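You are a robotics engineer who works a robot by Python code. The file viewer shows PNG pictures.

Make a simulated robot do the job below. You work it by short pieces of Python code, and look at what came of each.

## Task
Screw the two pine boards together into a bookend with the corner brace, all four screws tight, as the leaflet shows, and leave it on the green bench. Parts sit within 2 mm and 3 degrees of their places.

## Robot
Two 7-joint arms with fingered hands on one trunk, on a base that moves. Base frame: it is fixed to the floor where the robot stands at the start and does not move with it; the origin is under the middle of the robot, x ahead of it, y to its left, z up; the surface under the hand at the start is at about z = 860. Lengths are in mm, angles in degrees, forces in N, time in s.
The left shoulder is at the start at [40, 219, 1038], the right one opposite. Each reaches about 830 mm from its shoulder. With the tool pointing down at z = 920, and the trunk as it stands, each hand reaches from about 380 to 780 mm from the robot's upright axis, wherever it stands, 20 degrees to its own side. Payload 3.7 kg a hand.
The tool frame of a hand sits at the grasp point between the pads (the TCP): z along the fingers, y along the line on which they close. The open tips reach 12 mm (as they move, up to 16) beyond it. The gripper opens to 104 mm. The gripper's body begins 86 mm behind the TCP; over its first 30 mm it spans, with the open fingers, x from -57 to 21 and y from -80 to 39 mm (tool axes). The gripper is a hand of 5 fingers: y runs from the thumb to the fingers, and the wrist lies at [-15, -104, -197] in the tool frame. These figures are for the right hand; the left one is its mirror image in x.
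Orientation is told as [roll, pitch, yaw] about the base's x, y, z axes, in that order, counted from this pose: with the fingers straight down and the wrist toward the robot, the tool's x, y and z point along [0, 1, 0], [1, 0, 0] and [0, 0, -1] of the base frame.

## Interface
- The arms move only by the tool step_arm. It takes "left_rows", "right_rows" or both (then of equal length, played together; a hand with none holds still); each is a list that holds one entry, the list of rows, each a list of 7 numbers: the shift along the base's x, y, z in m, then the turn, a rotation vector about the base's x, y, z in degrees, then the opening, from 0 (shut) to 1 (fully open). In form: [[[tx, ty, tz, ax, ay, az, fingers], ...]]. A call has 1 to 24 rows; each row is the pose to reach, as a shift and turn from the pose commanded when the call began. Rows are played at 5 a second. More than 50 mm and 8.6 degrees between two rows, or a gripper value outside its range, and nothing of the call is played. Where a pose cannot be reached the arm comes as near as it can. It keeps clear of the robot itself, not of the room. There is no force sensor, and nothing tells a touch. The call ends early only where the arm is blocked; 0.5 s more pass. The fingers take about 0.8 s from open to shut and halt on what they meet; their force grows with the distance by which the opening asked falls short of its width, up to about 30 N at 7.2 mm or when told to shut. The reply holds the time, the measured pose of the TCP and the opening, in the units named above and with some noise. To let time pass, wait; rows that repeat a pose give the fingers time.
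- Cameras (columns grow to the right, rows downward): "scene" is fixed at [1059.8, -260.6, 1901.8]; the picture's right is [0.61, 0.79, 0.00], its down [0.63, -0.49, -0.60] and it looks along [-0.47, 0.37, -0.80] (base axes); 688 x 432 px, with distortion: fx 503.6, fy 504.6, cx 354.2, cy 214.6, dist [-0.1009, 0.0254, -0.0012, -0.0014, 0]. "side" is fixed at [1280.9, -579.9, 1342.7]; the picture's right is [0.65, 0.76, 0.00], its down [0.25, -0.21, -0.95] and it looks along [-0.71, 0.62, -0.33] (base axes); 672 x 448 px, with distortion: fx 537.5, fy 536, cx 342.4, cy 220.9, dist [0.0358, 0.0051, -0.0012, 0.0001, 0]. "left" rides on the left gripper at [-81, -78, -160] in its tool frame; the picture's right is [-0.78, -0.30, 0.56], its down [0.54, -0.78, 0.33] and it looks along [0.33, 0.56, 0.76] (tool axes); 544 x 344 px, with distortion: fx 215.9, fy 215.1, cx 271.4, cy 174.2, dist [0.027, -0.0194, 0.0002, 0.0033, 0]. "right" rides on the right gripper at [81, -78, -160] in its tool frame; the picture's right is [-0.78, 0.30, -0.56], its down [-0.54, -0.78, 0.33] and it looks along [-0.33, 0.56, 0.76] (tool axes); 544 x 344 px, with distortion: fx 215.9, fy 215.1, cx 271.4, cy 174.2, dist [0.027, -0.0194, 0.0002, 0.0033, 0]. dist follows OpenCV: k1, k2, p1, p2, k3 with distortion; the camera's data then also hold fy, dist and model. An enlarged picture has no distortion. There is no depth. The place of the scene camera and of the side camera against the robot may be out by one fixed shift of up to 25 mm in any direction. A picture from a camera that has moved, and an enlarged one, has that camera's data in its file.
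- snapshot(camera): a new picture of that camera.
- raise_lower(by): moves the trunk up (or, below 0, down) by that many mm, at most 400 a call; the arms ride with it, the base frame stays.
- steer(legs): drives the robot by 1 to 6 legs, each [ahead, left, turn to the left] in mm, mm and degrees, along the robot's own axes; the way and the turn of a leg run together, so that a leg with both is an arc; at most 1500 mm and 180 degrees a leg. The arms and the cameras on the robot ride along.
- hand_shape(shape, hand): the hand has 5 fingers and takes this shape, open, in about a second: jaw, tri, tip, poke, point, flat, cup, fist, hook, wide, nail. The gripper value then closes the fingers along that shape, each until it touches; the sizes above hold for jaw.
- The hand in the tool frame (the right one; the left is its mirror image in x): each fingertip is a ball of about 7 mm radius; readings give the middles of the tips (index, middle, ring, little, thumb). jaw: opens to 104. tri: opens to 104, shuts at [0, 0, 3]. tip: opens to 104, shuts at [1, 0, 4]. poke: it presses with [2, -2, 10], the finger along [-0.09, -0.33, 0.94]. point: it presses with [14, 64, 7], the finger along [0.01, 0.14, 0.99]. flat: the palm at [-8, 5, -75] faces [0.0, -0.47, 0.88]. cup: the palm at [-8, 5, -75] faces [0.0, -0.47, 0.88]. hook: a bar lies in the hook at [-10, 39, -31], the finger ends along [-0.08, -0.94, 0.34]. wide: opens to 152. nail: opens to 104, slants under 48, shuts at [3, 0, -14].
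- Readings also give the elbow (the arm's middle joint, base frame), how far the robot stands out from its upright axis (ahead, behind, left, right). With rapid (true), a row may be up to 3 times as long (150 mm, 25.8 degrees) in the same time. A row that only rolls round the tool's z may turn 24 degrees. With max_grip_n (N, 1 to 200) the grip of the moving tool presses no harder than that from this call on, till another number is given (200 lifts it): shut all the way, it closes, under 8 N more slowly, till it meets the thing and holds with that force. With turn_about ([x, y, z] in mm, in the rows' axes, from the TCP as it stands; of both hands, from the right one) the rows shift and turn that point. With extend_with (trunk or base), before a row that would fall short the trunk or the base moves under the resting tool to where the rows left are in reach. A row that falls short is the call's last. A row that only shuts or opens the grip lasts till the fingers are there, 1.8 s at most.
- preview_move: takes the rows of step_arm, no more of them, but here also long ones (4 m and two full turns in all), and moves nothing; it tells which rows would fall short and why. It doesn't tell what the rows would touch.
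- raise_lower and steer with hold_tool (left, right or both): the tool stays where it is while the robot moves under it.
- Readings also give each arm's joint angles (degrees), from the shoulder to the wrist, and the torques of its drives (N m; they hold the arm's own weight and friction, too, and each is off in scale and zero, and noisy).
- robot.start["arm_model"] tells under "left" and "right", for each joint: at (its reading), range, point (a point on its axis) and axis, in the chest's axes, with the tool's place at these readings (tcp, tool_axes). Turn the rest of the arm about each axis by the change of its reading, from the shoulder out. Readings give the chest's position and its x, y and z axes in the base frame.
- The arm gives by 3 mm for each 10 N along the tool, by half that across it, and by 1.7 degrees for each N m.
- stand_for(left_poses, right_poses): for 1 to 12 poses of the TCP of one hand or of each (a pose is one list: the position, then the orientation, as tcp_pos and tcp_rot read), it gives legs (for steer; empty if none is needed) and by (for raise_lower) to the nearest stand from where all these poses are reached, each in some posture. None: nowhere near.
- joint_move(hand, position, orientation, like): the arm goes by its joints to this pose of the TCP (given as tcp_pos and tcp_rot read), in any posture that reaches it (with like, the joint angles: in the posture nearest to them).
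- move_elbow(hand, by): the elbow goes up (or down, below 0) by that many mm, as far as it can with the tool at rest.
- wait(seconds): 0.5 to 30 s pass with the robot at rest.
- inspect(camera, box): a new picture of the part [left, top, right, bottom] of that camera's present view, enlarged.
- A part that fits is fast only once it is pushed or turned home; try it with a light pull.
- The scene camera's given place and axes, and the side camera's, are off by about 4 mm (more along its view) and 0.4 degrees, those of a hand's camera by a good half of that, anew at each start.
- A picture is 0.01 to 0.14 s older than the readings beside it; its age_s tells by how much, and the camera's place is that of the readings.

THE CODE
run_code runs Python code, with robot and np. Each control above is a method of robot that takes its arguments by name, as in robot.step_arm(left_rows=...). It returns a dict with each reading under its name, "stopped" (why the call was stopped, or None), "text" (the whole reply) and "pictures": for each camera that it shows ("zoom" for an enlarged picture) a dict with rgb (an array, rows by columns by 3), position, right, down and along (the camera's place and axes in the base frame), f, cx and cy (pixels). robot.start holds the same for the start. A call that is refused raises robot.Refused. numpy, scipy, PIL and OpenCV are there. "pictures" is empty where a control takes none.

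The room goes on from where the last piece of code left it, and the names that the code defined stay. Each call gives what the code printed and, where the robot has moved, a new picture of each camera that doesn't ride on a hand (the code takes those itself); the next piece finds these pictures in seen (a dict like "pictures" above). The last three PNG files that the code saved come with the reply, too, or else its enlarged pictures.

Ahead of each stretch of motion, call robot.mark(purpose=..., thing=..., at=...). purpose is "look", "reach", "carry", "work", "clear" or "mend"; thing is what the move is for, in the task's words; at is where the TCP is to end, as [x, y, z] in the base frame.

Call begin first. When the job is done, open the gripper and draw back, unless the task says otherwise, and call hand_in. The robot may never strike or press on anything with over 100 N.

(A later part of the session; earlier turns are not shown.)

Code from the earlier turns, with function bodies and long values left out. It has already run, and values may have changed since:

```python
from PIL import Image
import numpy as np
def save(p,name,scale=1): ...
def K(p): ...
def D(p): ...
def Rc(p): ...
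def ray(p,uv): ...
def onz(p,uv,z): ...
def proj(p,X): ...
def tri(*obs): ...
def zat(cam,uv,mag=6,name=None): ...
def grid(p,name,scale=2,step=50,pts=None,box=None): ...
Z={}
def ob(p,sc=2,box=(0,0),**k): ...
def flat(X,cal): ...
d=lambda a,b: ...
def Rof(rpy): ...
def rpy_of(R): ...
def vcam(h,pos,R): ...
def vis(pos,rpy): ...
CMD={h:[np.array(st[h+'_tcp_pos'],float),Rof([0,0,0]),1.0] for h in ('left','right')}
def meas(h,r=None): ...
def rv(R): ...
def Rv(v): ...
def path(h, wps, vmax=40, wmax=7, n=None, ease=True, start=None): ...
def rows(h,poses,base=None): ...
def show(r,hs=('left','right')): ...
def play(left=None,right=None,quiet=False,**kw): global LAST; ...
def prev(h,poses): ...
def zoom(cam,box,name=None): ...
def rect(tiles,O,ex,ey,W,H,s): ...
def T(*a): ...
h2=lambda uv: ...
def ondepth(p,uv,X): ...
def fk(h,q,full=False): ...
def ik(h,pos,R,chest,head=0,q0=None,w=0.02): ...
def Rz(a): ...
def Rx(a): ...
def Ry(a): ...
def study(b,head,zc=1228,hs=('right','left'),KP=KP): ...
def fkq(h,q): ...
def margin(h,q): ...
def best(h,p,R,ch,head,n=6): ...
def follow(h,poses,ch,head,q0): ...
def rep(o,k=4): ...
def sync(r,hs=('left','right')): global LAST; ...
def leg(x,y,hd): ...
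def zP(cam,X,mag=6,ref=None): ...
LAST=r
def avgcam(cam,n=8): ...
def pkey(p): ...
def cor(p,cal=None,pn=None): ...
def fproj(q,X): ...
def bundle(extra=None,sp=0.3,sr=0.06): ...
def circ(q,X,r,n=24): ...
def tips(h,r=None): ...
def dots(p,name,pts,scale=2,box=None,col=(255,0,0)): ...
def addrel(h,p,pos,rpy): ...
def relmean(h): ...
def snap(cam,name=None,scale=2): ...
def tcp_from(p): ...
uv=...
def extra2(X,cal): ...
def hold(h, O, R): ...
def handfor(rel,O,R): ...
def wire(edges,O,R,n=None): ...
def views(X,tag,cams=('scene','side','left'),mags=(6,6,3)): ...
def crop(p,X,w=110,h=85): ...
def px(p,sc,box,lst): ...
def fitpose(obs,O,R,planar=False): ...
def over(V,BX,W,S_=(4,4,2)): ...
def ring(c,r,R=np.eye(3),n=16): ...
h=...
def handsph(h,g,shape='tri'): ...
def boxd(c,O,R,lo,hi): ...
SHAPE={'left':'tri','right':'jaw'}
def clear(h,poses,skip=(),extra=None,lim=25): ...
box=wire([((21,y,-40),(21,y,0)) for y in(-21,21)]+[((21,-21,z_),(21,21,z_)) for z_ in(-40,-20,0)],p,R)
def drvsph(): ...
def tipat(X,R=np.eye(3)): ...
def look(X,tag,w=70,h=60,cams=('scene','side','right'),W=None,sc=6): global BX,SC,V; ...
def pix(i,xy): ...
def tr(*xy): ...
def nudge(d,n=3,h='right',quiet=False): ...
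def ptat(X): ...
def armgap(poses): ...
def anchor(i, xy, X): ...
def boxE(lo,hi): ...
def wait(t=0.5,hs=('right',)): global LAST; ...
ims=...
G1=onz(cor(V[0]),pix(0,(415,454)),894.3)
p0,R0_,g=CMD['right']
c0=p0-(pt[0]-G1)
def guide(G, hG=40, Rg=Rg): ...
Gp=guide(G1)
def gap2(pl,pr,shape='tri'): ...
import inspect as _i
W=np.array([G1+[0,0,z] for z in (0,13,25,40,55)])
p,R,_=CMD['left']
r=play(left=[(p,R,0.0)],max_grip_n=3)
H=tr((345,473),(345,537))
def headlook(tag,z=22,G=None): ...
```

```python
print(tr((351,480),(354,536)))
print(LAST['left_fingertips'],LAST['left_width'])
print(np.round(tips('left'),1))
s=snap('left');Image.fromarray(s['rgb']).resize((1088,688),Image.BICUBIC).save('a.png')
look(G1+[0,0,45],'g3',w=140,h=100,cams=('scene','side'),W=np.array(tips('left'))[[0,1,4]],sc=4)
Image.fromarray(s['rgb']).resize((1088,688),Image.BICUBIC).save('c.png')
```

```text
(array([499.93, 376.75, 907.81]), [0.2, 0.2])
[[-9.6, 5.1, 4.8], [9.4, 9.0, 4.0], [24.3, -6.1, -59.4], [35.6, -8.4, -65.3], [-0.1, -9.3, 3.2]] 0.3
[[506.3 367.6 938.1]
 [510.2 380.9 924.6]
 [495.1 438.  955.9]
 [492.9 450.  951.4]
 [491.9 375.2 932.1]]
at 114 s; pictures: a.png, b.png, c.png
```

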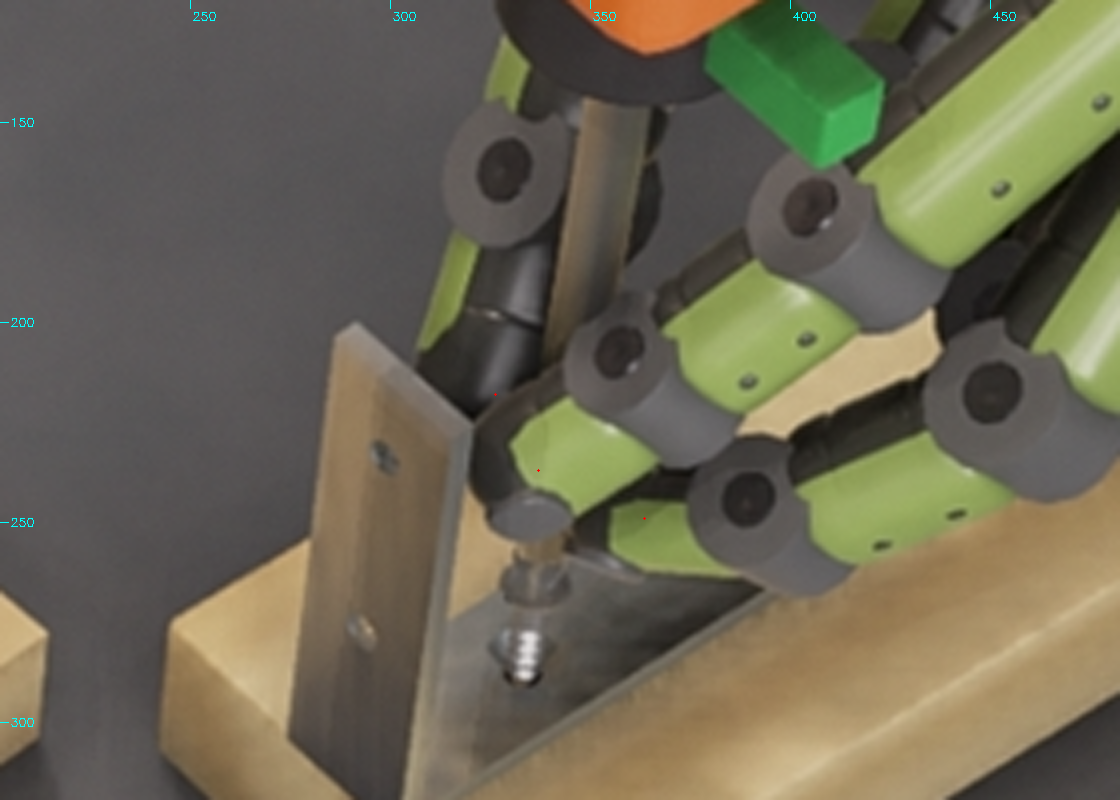

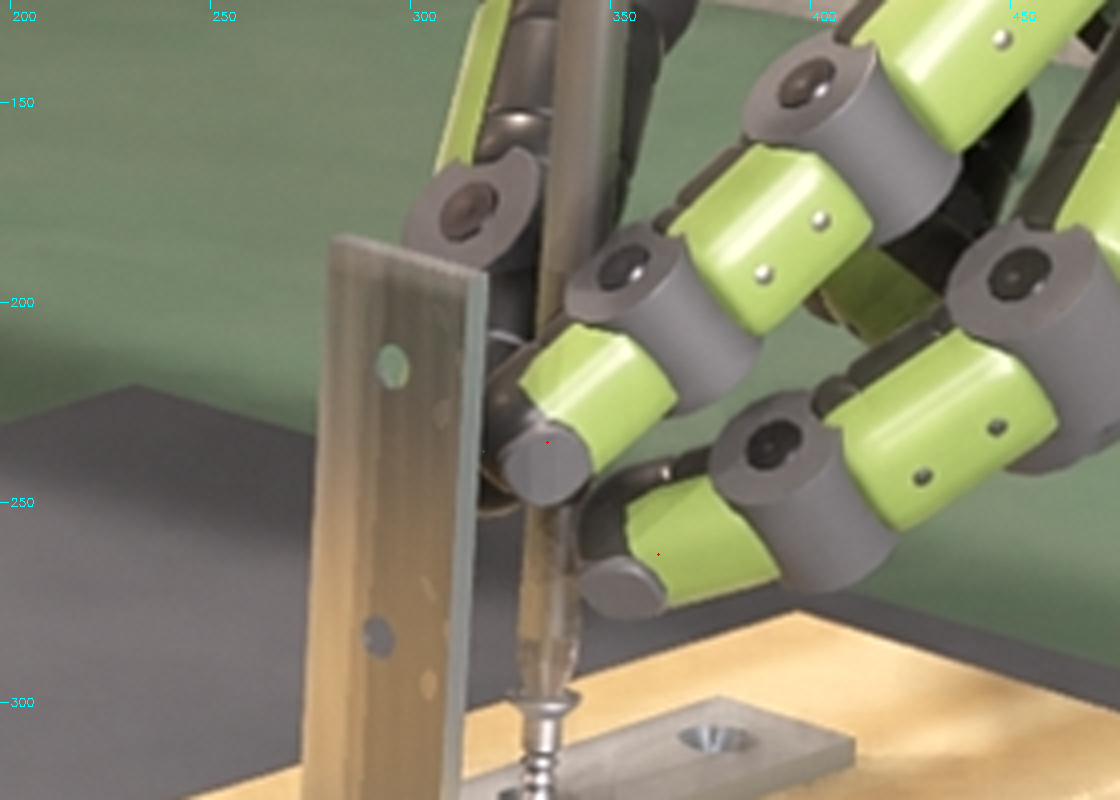

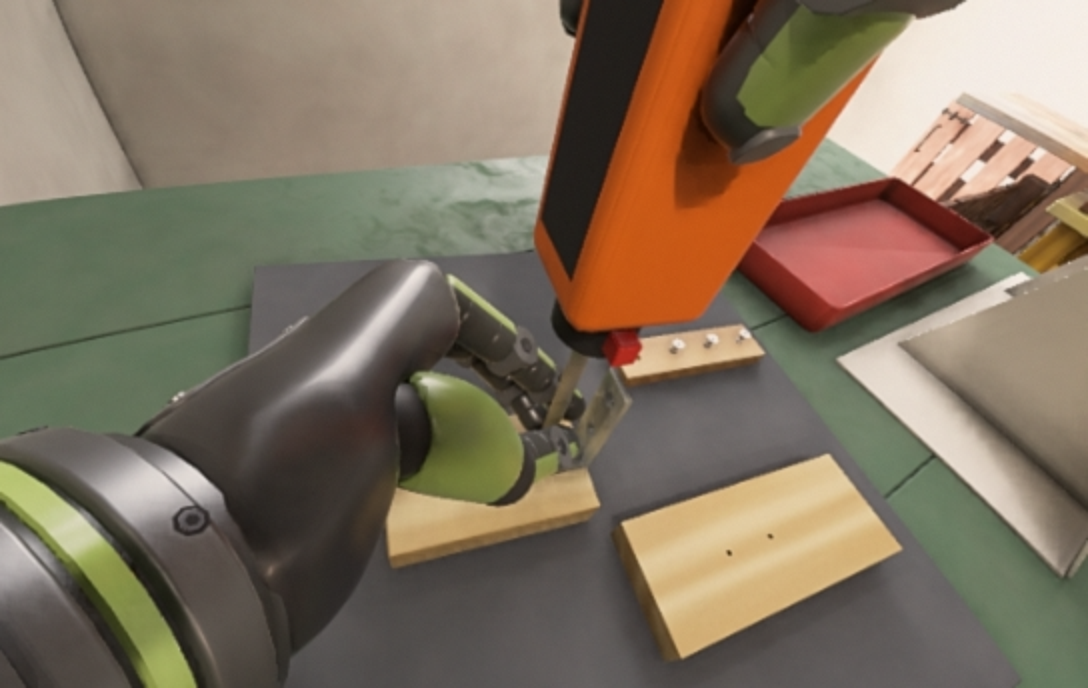

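```python
p,R,g=CMD['left']
play(left=path('left',[(p+[1.4,-1.5,0],R,0.0)],n=2,ease=False),max_grip_n=6)
headlook('g4')
print(LAST['right_joint torques'],LAST['left_fingertips'])
```

```text
t 114.9 stopped None
left [501.9 375.2 935. ] [-48.0, -0.2, -0.1] w 1.4 err [-1.75  0.25  0.7 ] [-0.  -0.2 -0.1] 
   q [40.8, 15.1, -26.7, 71.8, 75.6, -68.8, 4.7] tq [10.52, 0.1, 3.27, 4.8, 0.59, 0.73, -0.13] elb [111.4, 477.2, 1004.3]
[17.81, 2.65, 4.58, -3.33, -1.06, 0.32, -0.01] [[-9.6, 4.4, 3.7], [9.4, 9.0, 4.0], [26.1, -4.0, -61.9], [36.0, -7.0, -67.9], [0.0, -8.0, 2.6]]
at 115 s; pictures: scene, side, a.png, b.png
```

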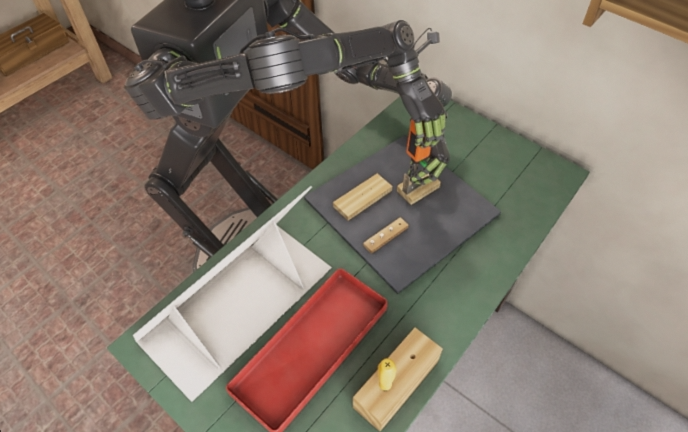

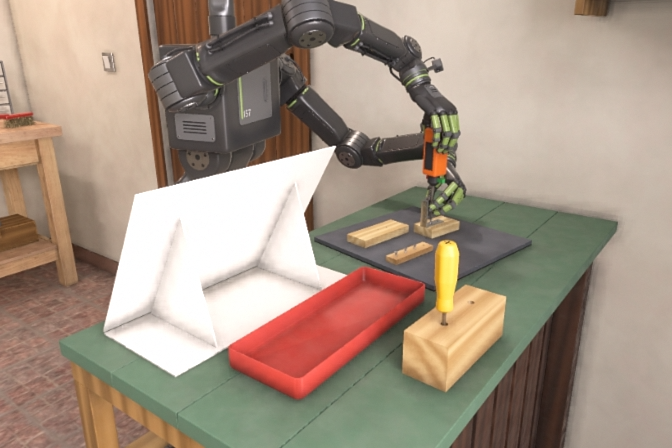

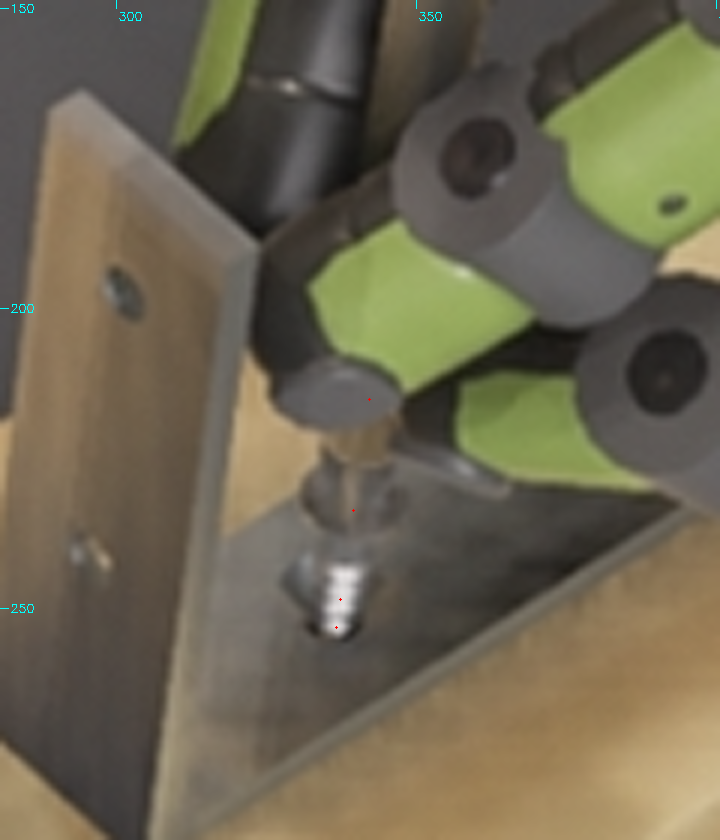

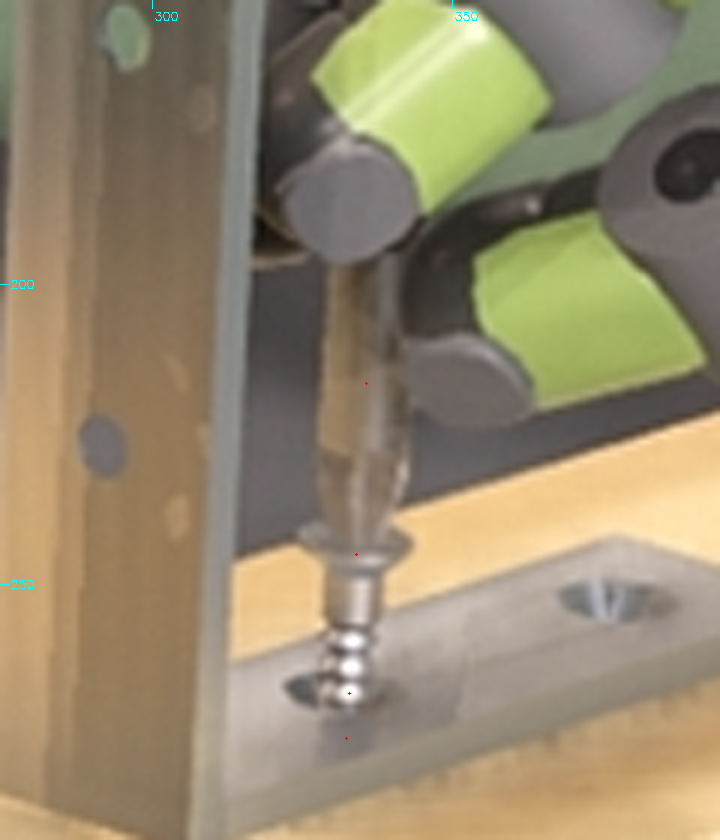

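```python
robot.mark(purpose='work',thing='drive the first screw',at=[float(x) for x in c0+[0,0,-9.5]])
pl,Rl,_=CMD['left']
r=play(right=path('right',[(c0+[0,0,-9.5],R0_,0.0)],n=3,ease=False),left=path('left',[(pl+[0.4,-0.4,-0.7],Rl,0.0)],n=3,ease=False))
print('F',(18.3-r['right_joint torques'][0])/0.47)
headlook('g5')
```

```text
t 116.0 stopped None
left [501.6 373.1 933.8] [-48.0, -0.3, -0.1] w 1.4 err [-2.45 -1.45  0.2 ] [-0.  -0.3 -0.1] 
   q [40.9, 14.9, -26.7, 71.3, 75.6, -68.6, 4.4] tq [10.98, 0.65, 3.9, 4.98, 0.58, 0.59, -0.11] elb [111.4, 475.3, 1004.6]
right [ 504.2  386.7 1080. ] [-0.2, 0.6, 0.8] w 31.9 err [-0.1   1.17  7.53] [ 0.22 -0.3   0.2 ] 
   q [115.1, -1.2, -115.1, 76.2, -95.2, 80.0, -76.4] tq [11.86, 1.89, 2.11, -1.55, 0.01, 0.19, -0.23] elb [410.5, 82.3, 1352.7]
F 13.702127659574472
at 117 s; pictures: scene, side, a.png, b.png
```

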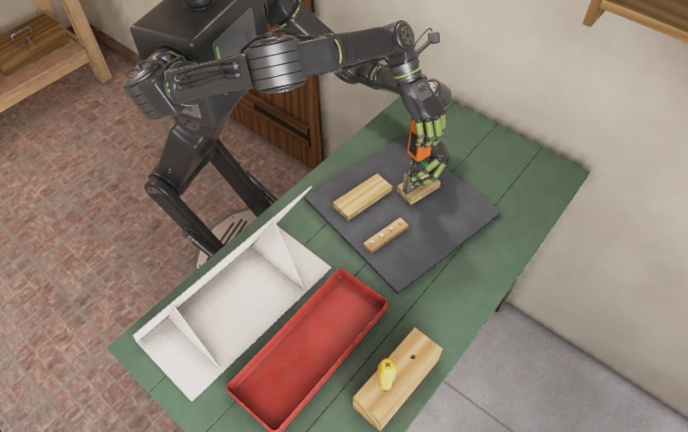

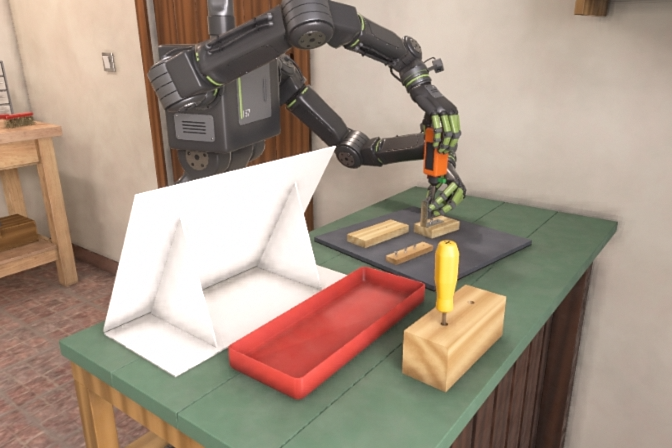

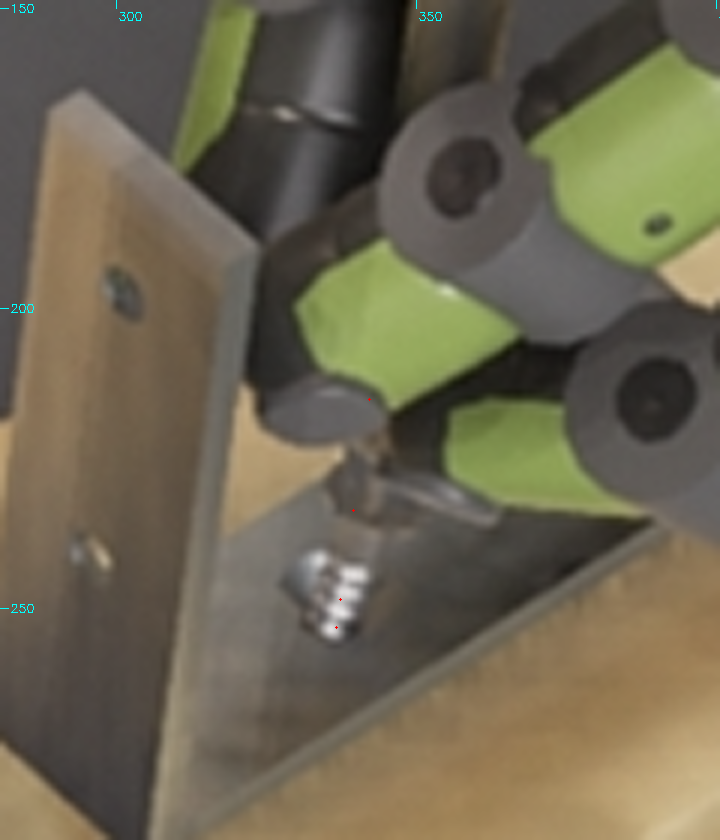

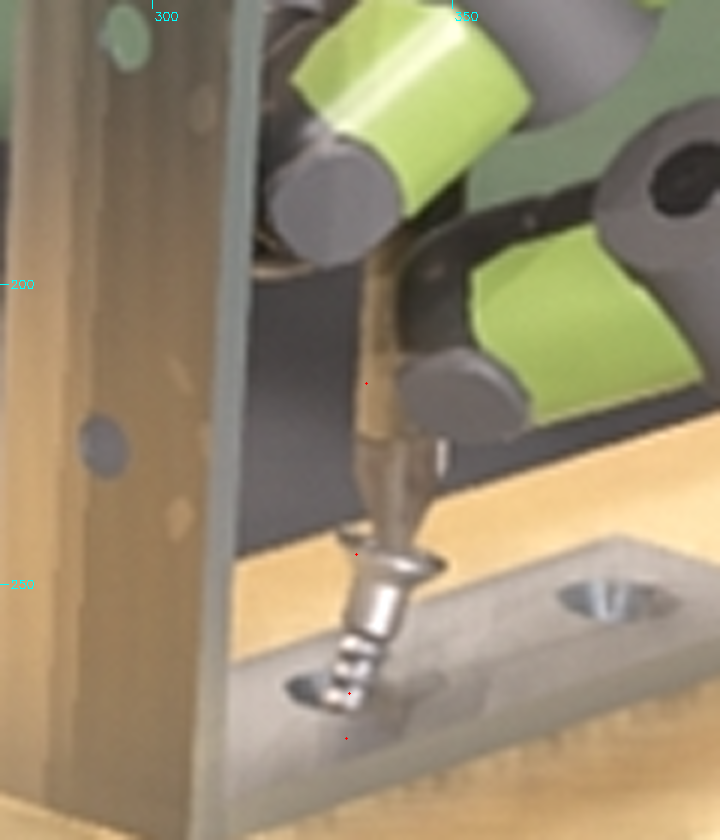

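```python
import time
ref=seen['side'];uv=proj(cor(ref),G1+[0,0,12])[0]
w,h=672/6,448/6
box=[int(round(uv[0]-w/2)),int(round(uv[1]-h/2)),int(round(uv[0]+w/2)),int(round(uv[1]+h/2))]
B=[]
for k in range(10):
    t0=time.time();r=robot.inspect(camera='side',box=box);B.append((t0,time.time(),r))
robot.mark(purpose='mend',thing='ease off the leaning first screw',at=[float(x) for x in c0+[0,0,-2.6]])
fl=LAST['left_fingertips']
r=play(right=path('right',[(c0+[0,0,-2.6],R0_,0.0)],n=2,ease=False))
print(fl,r['left_fingertips'])
print(B[0][2]['text']);print(B[0][2].keys());print({k:v for k,v in B[0][2]['pictures']['zoom'].items() if k!='rgb'})
for t0,t1,r in B: print(round(t1-t0,3),r.get('time_s'),r['pictures']['zoom'].get('age_s'))
ims=[np.array(Image.fromarray(r['pictures']['zoom']['rgb']).crop((311,184,371,264)).resize((300,400),Image.BICUBIC)) for _,_,r in B]
headlook('g6')
Image.fromarray(np.vstack([np.hstack(ims[:5]),np.hstack(ims[5:])])).save('c.png')
```

```text
Traceback (most recent call last):
  File "code94", line 2, in <module>
    ref=seen['side'];uv=proj(cor(ref),G1+[0,0,12])[0]
                             ~~~^^^^^
  File "code24", line 11, in cor
    c=cal[p['cam']]+pn.get(pkey(p),0);R=Rc(p);q=dict(p)
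          ~^^^^^^^
KeyError: 'cam'
at 117 s; pictures: none, as the robot has not moved
```

```python
import time
ref=snap('side');uv=proj(cor(ref),G1+[0,0,12])[0]
w,h=672/6,448/6
box=[int(round(uv[0]-w/2)),int(round(uv[1]-h/2)),int(round(uv[0]+w/2)),int(round(uv[1]+h/2))]
B=[]
try:
    for k in range(10):
        t0=time.time();r=robot.inspect(camera='side',box=box);B.append((t0,time.time(),r))
except Exception as e: print(e)
robot.mark(purpose='mend',thing='ease off the leaning first screw',at=[float(x) for x in c0+[0,0,-2.6]])
fl=LAST['left_fingertips']
r=play(right=path('right',[(c0+[0,0,-2.6],R0_,0.0)],n=2,ease=False))
print(fl,r['left_fingertips'])
print(B[0][2]['text']);print(B[0][2].keys());print({k:v for k,v in B[0][2]['pictures']['zoom'].items() if k!='rgb'})
for t0,t1,r in B: print(round(t1-t0,3),r.get('time_s'),r['pictures']['zoom'].get('age_s'))
ims=[np.array(Image.fromarray(r['pictures']['zoom']['rgb']).crop((311,184,371,264)).resize((300,400),Image.BICUBIC)) for _,_,r in B]
headlook('g6')
Image.fromarray(np.vstack([np.hstack(ims[:5]),np.hstack(ims[5:])])).save('c.png')
```

```text
t 117.9 stopped None
right [ 504.2  386.5 1080.7] [-0.3, 1.2, 0.9] w 31.8 err [-0.1   0.97  1.33] [0.11 0.3  0.3 ] 
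   q [115.3, -0.9, -114.8, 76.4, -94.8, 80.0, -76.5] tq [19.29, 3.8, 4.58, -3.91, -1.45, 0.76, -0.14] elb [408.3, 81.8, 1353.6]
[[-8.1, 3.7, 3.5], [9.4, 9.0, 4.0], [25.3, -5.7, -61.7], [36.0, -7.0, -67.9], [-1.4, -7.4, 2.0]] [[-9.0, 1.3, 3.5], [8.8, 5.3, 3.6], [25.3, -5.7, -61.7], [35.4, -6.8, -67.7], [0.0, -6.4, 1.9]]
6.02 times; it has an f, cx and cy of its own
dict_keys(['stopped', 'text', '6.02 times; it has an f, cx and cy of its own', 'pictures'])
{'position': array([1280.9, -579.9, 1342.7]), 'right': array([0.65, 0.76, 0.  ]), 'down': array([ 0.25, -0.21, -0.95]), 'along': array([-0.71,  0.62, -0.33]), 'f': 3237.4, 'cx': -196.5, 'cy': 229.3, 'age_s': 0.101}
1.228 None 0.101
0.734 None 0.101
0.728 None 0.101
0.705 None 0.101
0.752 None 0.101
0.682 None 0.101
0.69 None 0.101
0.625 None 0.101
0.958 None 0.101
0.717 None 0.101
at 118 s; pictures: scene, side, a.png, b.png, c.png
```

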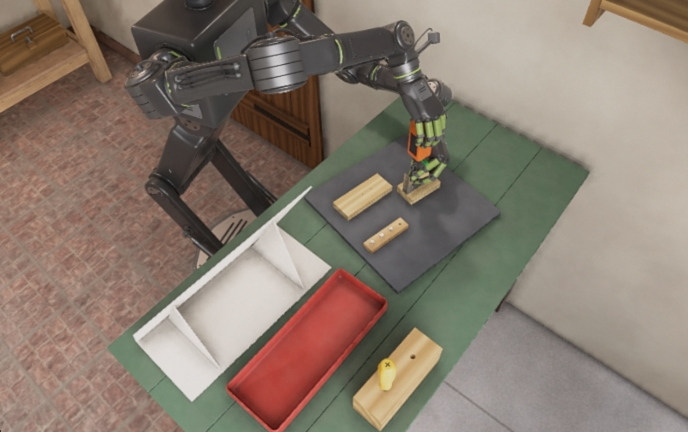

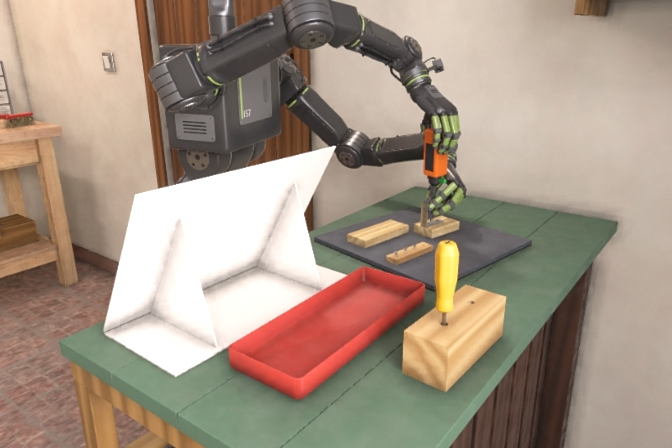

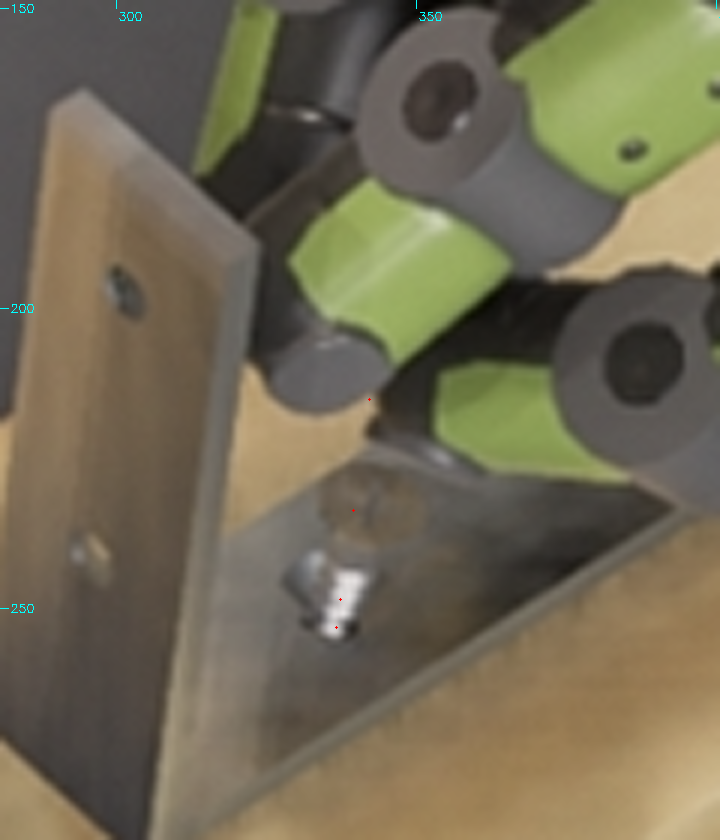

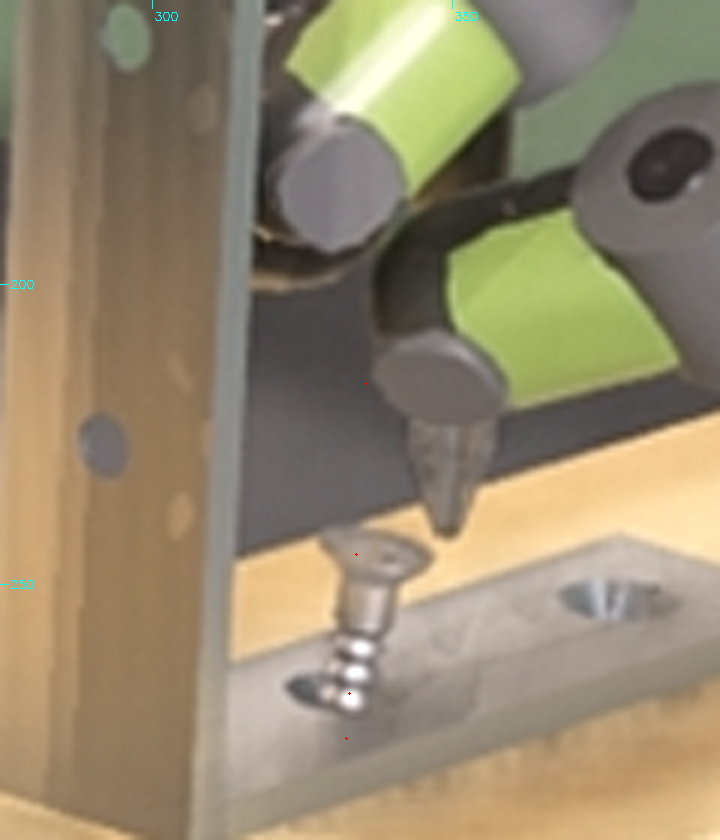

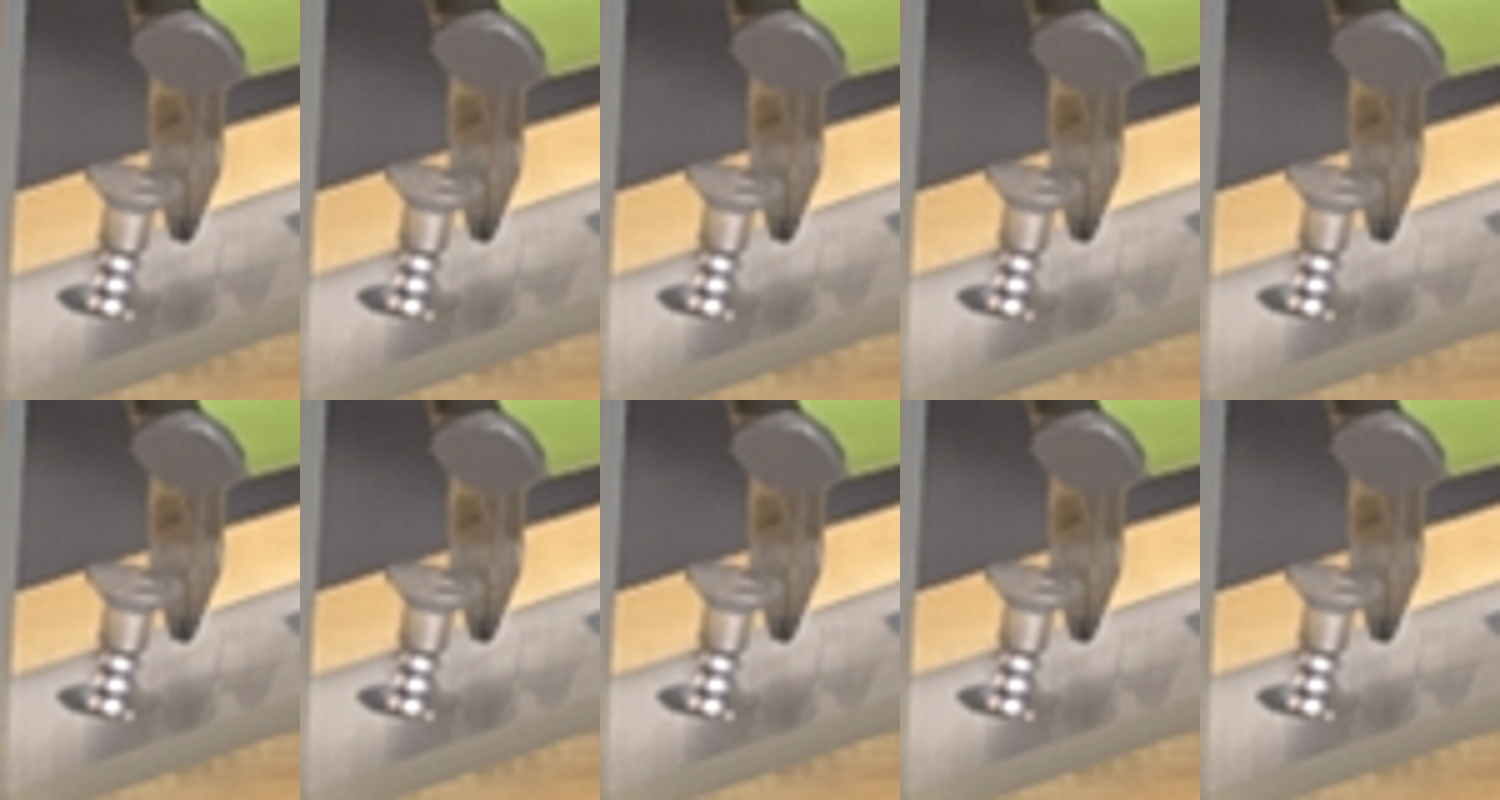

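```python
import os
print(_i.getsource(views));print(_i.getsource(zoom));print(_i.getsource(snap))
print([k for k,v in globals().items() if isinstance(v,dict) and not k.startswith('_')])
print(sorted(os.listdir('.'),key=lambda f:os.path.getmtime(f))[-80:])
```

```text
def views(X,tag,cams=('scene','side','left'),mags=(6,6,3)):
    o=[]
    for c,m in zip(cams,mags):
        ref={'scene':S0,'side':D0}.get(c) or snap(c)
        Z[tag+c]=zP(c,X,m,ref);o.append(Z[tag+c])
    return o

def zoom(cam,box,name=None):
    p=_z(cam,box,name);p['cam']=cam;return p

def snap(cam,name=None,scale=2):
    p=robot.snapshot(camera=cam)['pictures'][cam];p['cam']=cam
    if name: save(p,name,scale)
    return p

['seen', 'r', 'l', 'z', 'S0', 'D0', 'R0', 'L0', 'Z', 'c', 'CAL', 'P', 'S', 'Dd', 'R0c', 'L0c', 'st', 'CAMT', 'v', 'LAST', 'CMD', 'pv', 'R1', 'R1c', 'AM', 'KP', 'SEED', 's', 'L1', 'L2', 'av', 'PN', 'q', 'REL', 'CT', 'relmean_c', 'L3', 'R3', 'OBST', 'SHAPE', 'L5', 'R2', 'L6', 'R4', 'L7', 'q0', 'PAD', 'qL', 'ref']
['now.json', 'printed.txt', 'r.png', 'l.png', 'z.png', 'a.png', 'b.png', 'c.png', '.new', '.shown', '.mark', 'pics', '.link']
at 118 s; pictures: none, as the robot has not moved
```

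```python
print(list(Z.keys()))
```

```text
['L_scr', 'L_sb', 'L_lb', 'R_scr', 'R_lb', 'R_br', 'R_tools', 'S_scr', 'S_b', 'S_br', 'D_b', 'D_br', 'S_tools', 'D_t1', 'D_t2', 'S_t1', 'D_u', 'S_u', 'R_u', 'L1_br', 'L1_b', 'L2_b', 'L2_l', 'L2_s', 'L2_t', 'S_f', 'L2_f', 'L3', 'S3', 'b4scene', 'b4side', 'b4left', 'b5scene', 'b5side', 'b5left', 'b6scene', 'b6side', 'b6left', 'b7scene', 'b7side', 'b7left', 'b8scene', 'b8side', 'b8left', 'b9scene', 'b9side', 'b9left', 'b10scene', 'b10side', 'b10left', 'b11scene', 'b11side', 'b11left', 'b12scene', 'b12side', 'b12left', 'L5_a', 'L5_b', 'R2_a', 'R2_t', 'lhscene', 'lhside', 'L6', 'R3', 'R4', 'D4', 'L7', 'd5side', 'd5scene', 'd5right', 'p1scene', 'p1side', 'p1right', 'p2scene', 'p2side', 'p2right', 'p3scene', 'p3side', 'p3right', 'p4scene', 'p4side', 'p4right', 'q1scene', 'q1side', 'q1left', 'q2scene', 'q2side', 'q3scene', 'q3side', 'q3left', 'q4scene', 'q4side', 'q4left', 'q5scene', 'q5side', 'q5left', 'q6scene', 'q6side', 'q6left', 'q7scene', 'q7side', 'q8scene', 'q8side', 'q8left', 'q9side', 'q9left', 'q10scene', 'q10side', 'q10left', 'q11scene', 'q11side', 'L8', 'q12scene', 'q12side', 'q12left', 'q13scene', 'q13side', 'q13left', 'q14scene', 'q14side', 'q14left', 'w1scene', 'w1side', 'w1left', 'w2side', 'w2left', 'w3side', 'w3scene', 'q15scene', 'q15side', 'q15left', 'q16scene', 'q16side', 'q16left', 'q17scene', 'q17side', 'q17left', 'q18scene', 'q18side', 'q18left', 'q19scene', 'q19side', 'q19left', 'g0scene', 'g0side', 'g0left', 'g1scene', 'g1side', 'g1left', 'g2scene', 'g2side', 'g3scene', 'g3side', 'g4scene', 'g4side', 'g5scene', 'g5side', 'g6scene', 'g6side']
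at 118 s; pictures: none, as the robot has not moved
```

```python
from PIL import ImageDraw
def tile(k,w=32,h=42,sc=4):
    v=Z[k];b=crop(v,G1+[0,0,11],w,h)
    im=Image.fromarray(v['rgb']).crop(b).resize((2*w*sc,2*h*sc),Image.BICUBIC);d=ImageDraw.Draw(im);d.text((3,3),k,fill=(0,255,255))
    for u in proj(cor(v),np.array([G1+[0,0,13.5],G1+[0,0,3.2]])):
        x,y=(u[0]-b[0]+.5)*sc-.5,(u[1]-b[1]+.5)*sc-.5;d.ellipse((x-1.5,y-1.5,x+1.5,y+1.5),fill=(255,0,0))
    return np.array(im)
def sheet(tags,f):
    rows_=[]
    for c in ('scene','side'):
        rows_.append(np.hstack([tile(t+c) if t+c in Z else np.zeros((336,256,3),np.uint8) for t in tags]))
    Image.fromarray(np.vstack(rows_)).save(f)
sheet(['q3','q4','q5','q6','q7','q8'],'a.png');sheet(['q9','q10','q11','q12','q13','q14'],'b.png');sheet(['q15','q16','q17','q18','q19','g5'],'c.png')
```

```text
at 118 s; pictures: a.png, b.png, c.png
```

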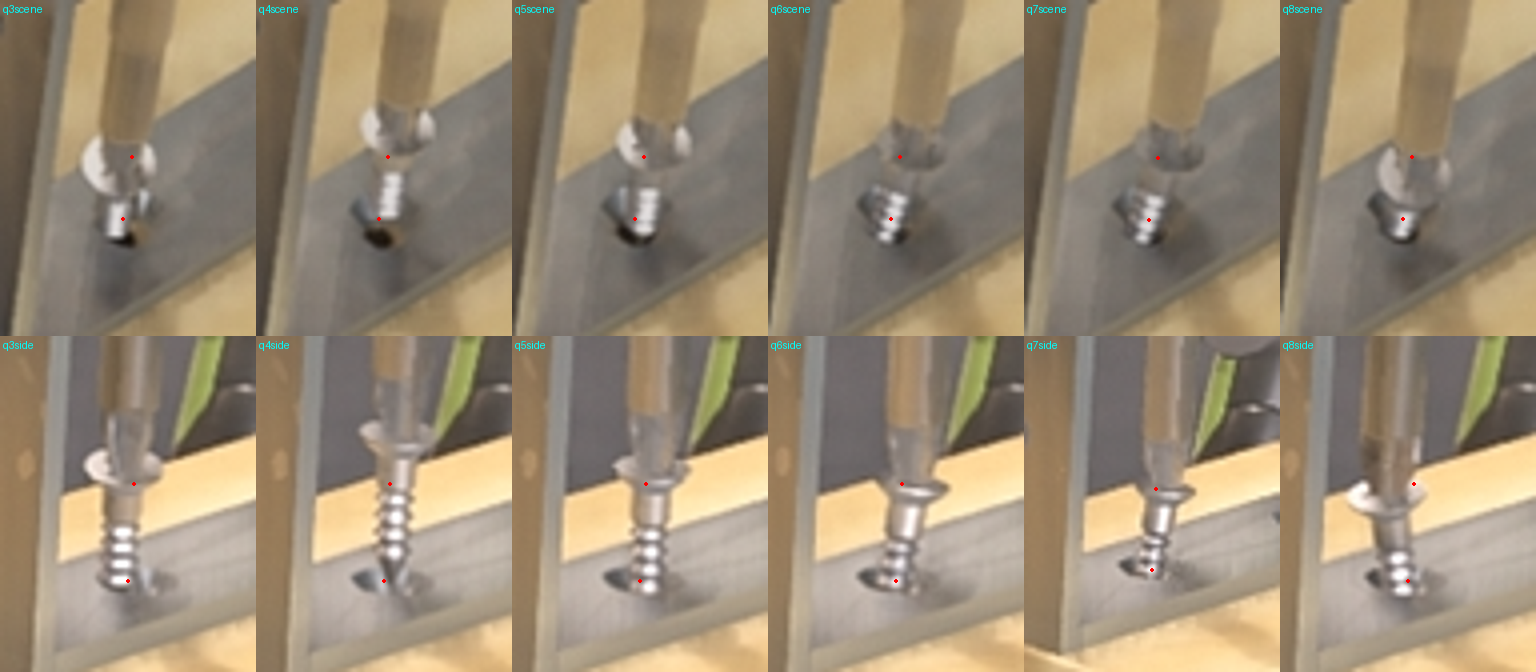

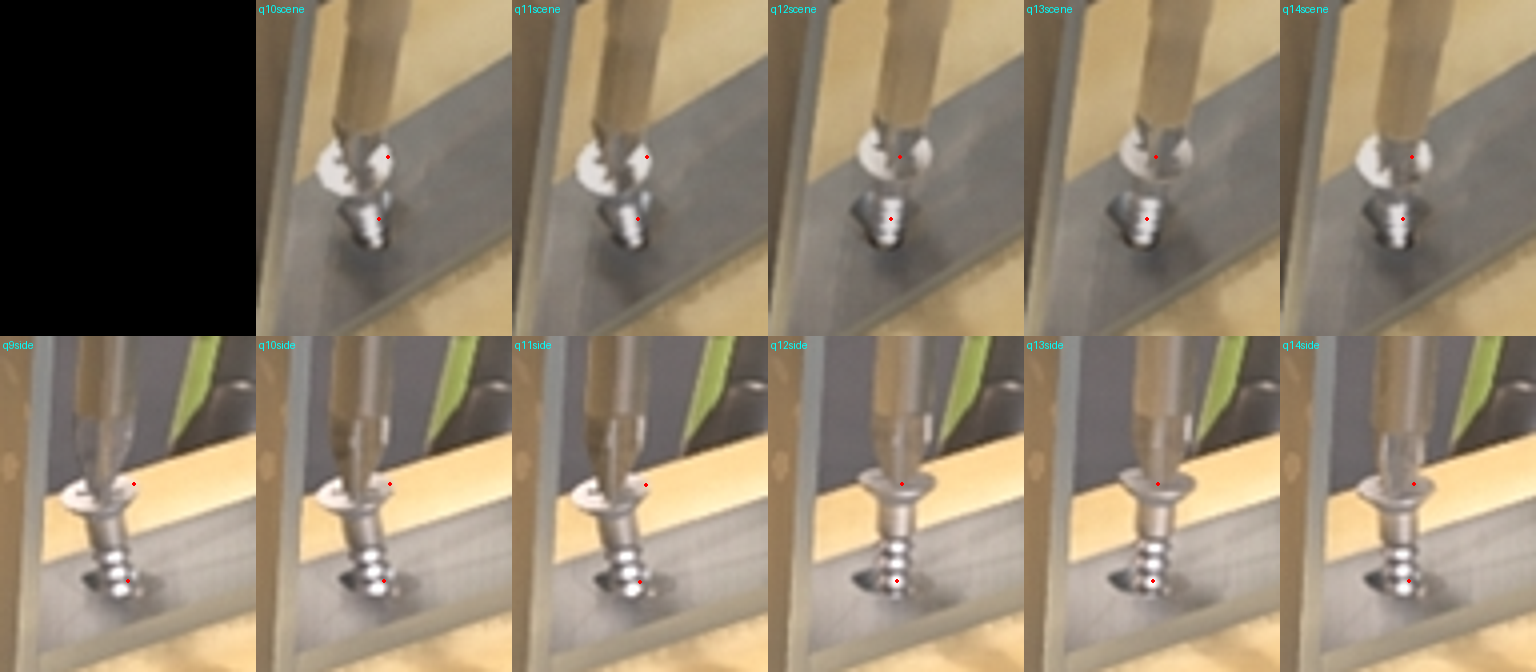

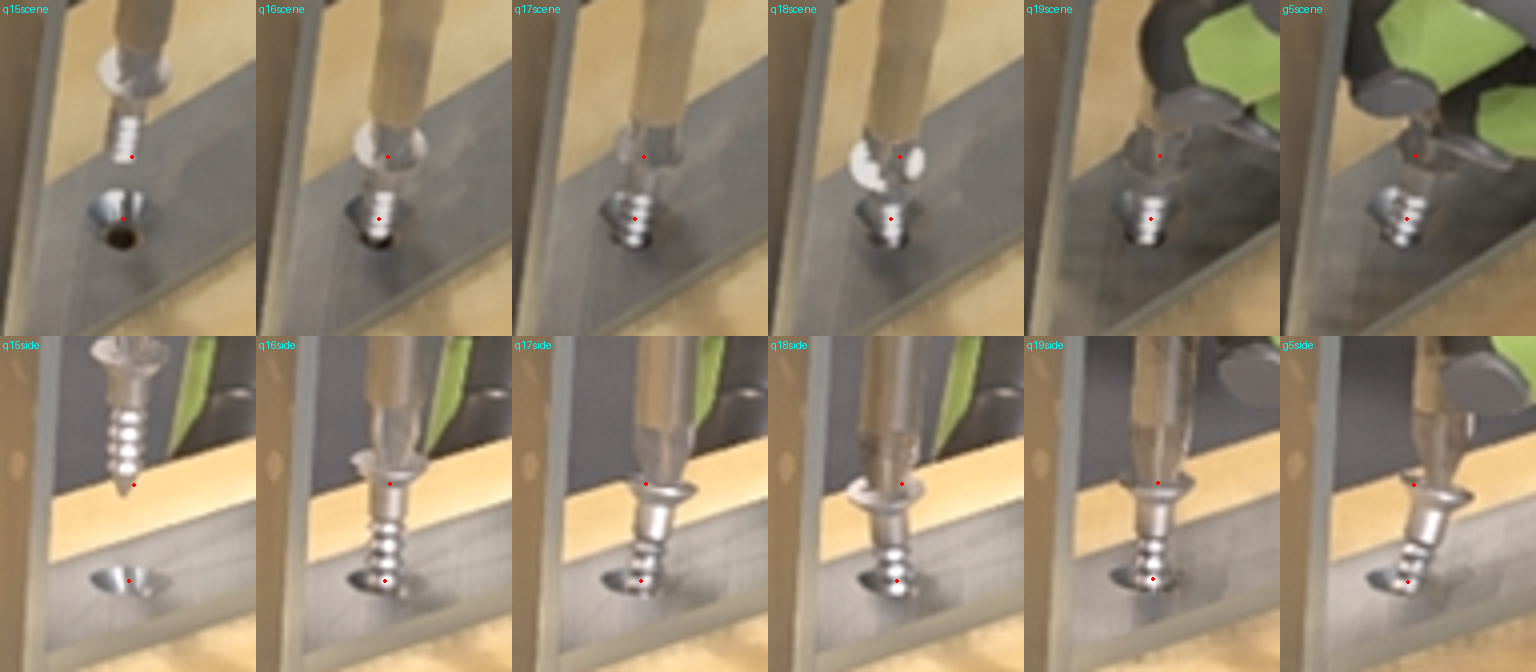

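```python
print(tr((374,503),(378,550)))
look([503,380,1008],'s1',w=110,h=80,cams=('scene','side','left'),sc=5)
print(SHAPE.keys())
```

```text
(array([502.17, 376.79, 907.38]), [0.0, 0.0])
dict_keys(['left', 'right'])
at 118 s; pictures: a.png, b.png, c.png
```

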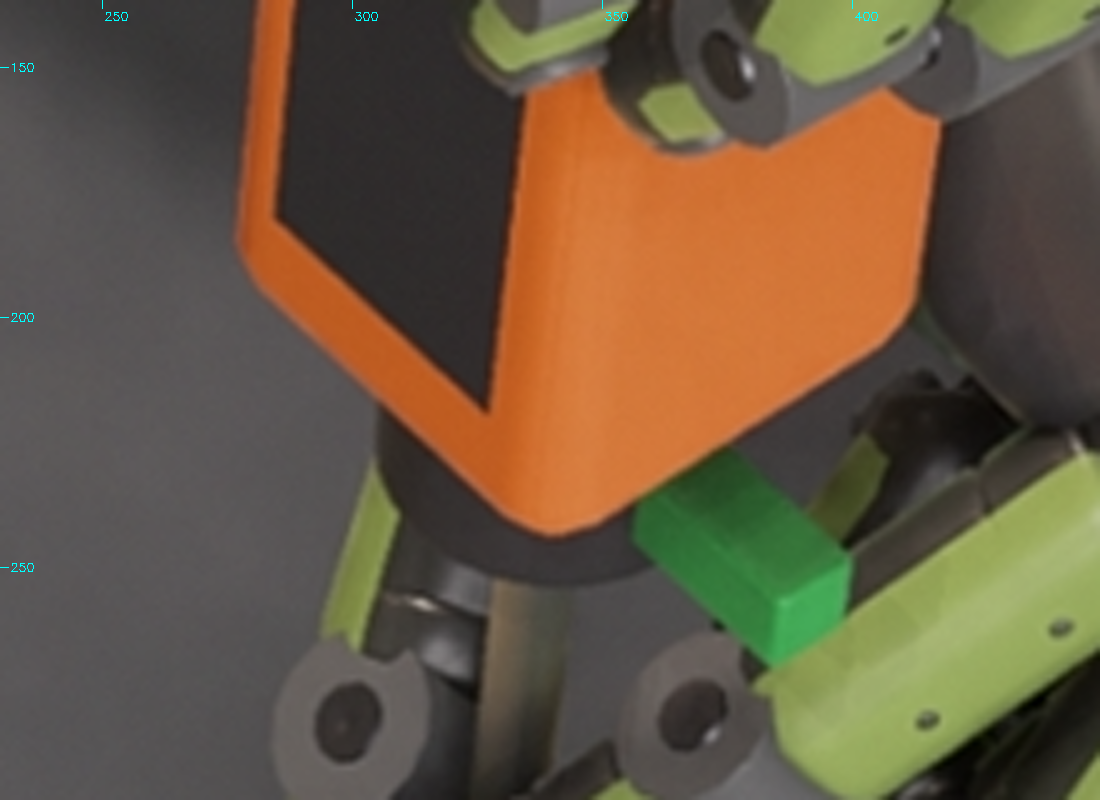

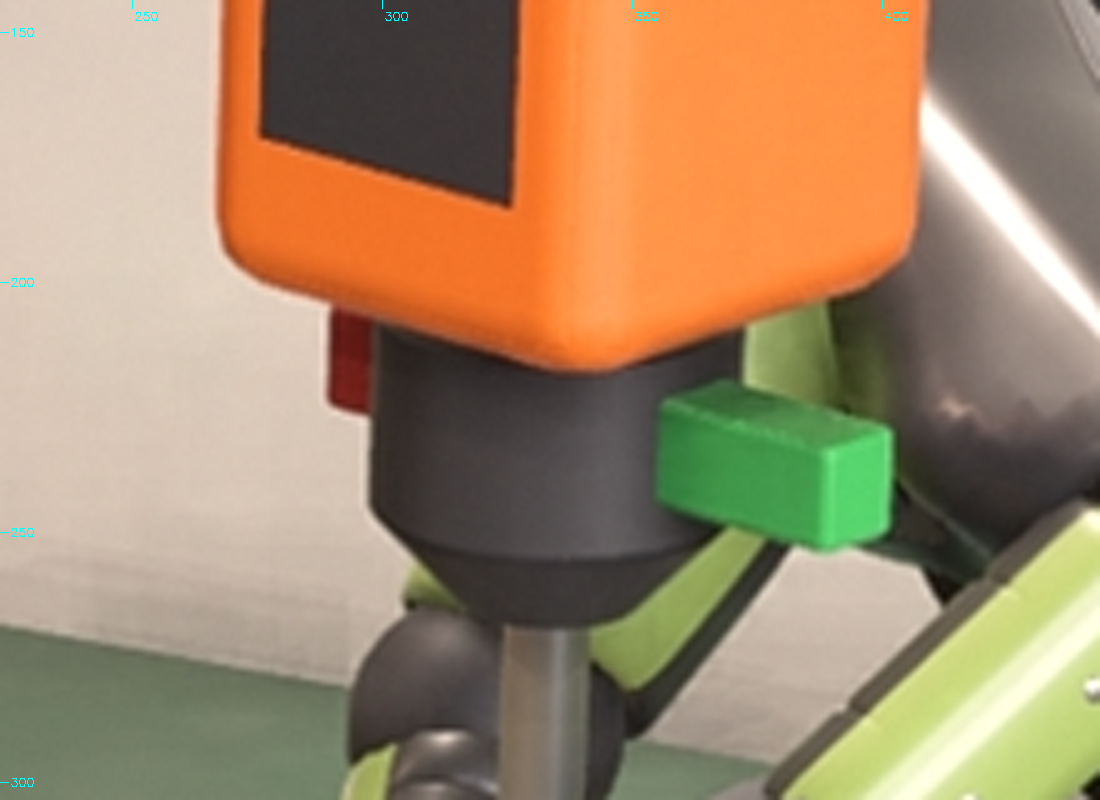

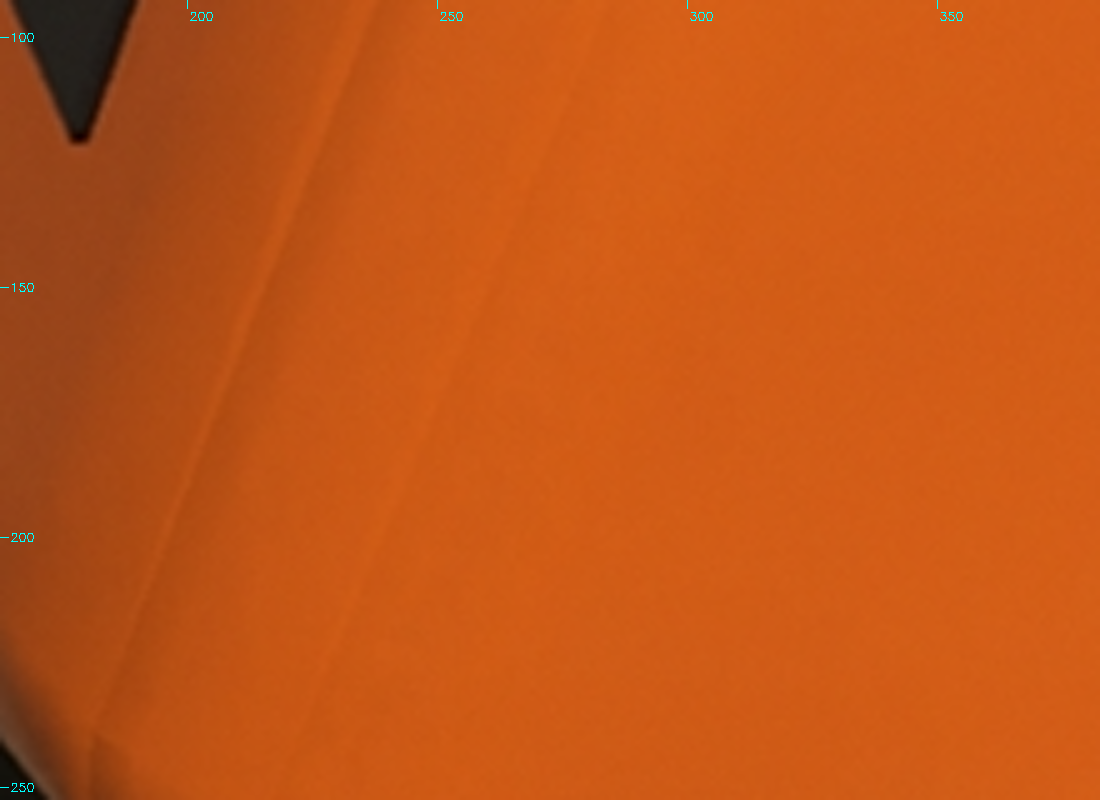

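```python
ge=tr((812,613),(861,488));print('green face',ge)
print('shaft top',tr((531,560),(546,618)))
print(tr((780,598),(828,449)),tr((851,560),(892,428)))
print(LAST['left_fingertips'])
```

```text
green face (array([ 532.18,  381.62, 1006.84]), [0.2, 0.2])
shaft top (array([504.09, 378.97, 991.05]), [0.1, 0.1])
(array([ 531.59,  378.06, 1010.46]), [0.1, 0.1]) (array([ 532.39,  384.87, 1011.1 ]), [0.1, 0.1])
[[-9.0, 1.3, 3.5], [8.8, 5.3, 3.6], [25.3, -5.7, -61.7], [35.4, -6.8, -67.7], [0.0, -6.4, 1.9]]
at 118 s; pictures: none, as the robot has not moved
```

```python
Rf=Rof([-66,0,0])
idx=np.array([-9.0,104*0.7/2+7,3.5])
def lpose(ix): return np.array(ix,float)-Rf@idx
A=lpose([545,380.0,1013.0]);print(A)
pr,Rr,_=CMD['right']
pR=path('right',[(c0+[0,0,3.5],R0_,0.0)],n=2,ease=False)
pl,Rl,_=CMD['left']
pL=[(pl,Rl,0.0)]+path('left',[(pl+[0,3,4],Rl,0.35),(A+[0,6,-40],Rof([-59,0,0]),0.7),(A,Rf,0.7)],vmax=25,wmax=5)
print(len(pL));gap2(pL,pR);clear('left',pL[2:]);prev('left',pL)
for p,R,g in pL: print(np.round(p,1),np.round(rpy_of(R),1),round(g,2))
```

```text
[ 501.6   386.86 1006.2 ]
7
gap (np.float64(-2.7), 0, (np.int64(13), np.int64(26)))
clearance left {}
every row is in reach
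left fingertips at the last pose, as now bent (base frame): [[501.0, 380.0, 1013.0], [506.0, 388.0, 997.0], [494.0, 454.0, 1009.0], [493.0, 463.0, 1001.0], [493.0, 385.0, 1006.0]]
[504.1 374.6 933.6] [-48.  -0.  -0.] 0.0
[504.  378.1 938.5] [-48.3  -0.   -0. ] 0.36
[503.2 385.3 947.8] [-52.2   0.   -0. ] 0.48
[501.9 391.9 959.3] [-56.8   0.    0. ] 0.63
[501.6 392.4 975.7] [-61.1   0.    0. ] 0.7
[501.6 389.4 995.6] [-64.4   0.    0. ] 0.7
[ 501.6  386.9 1006.2] [-66.   0.   0.] 0.7
at 118 s; pictures: scene, side
```

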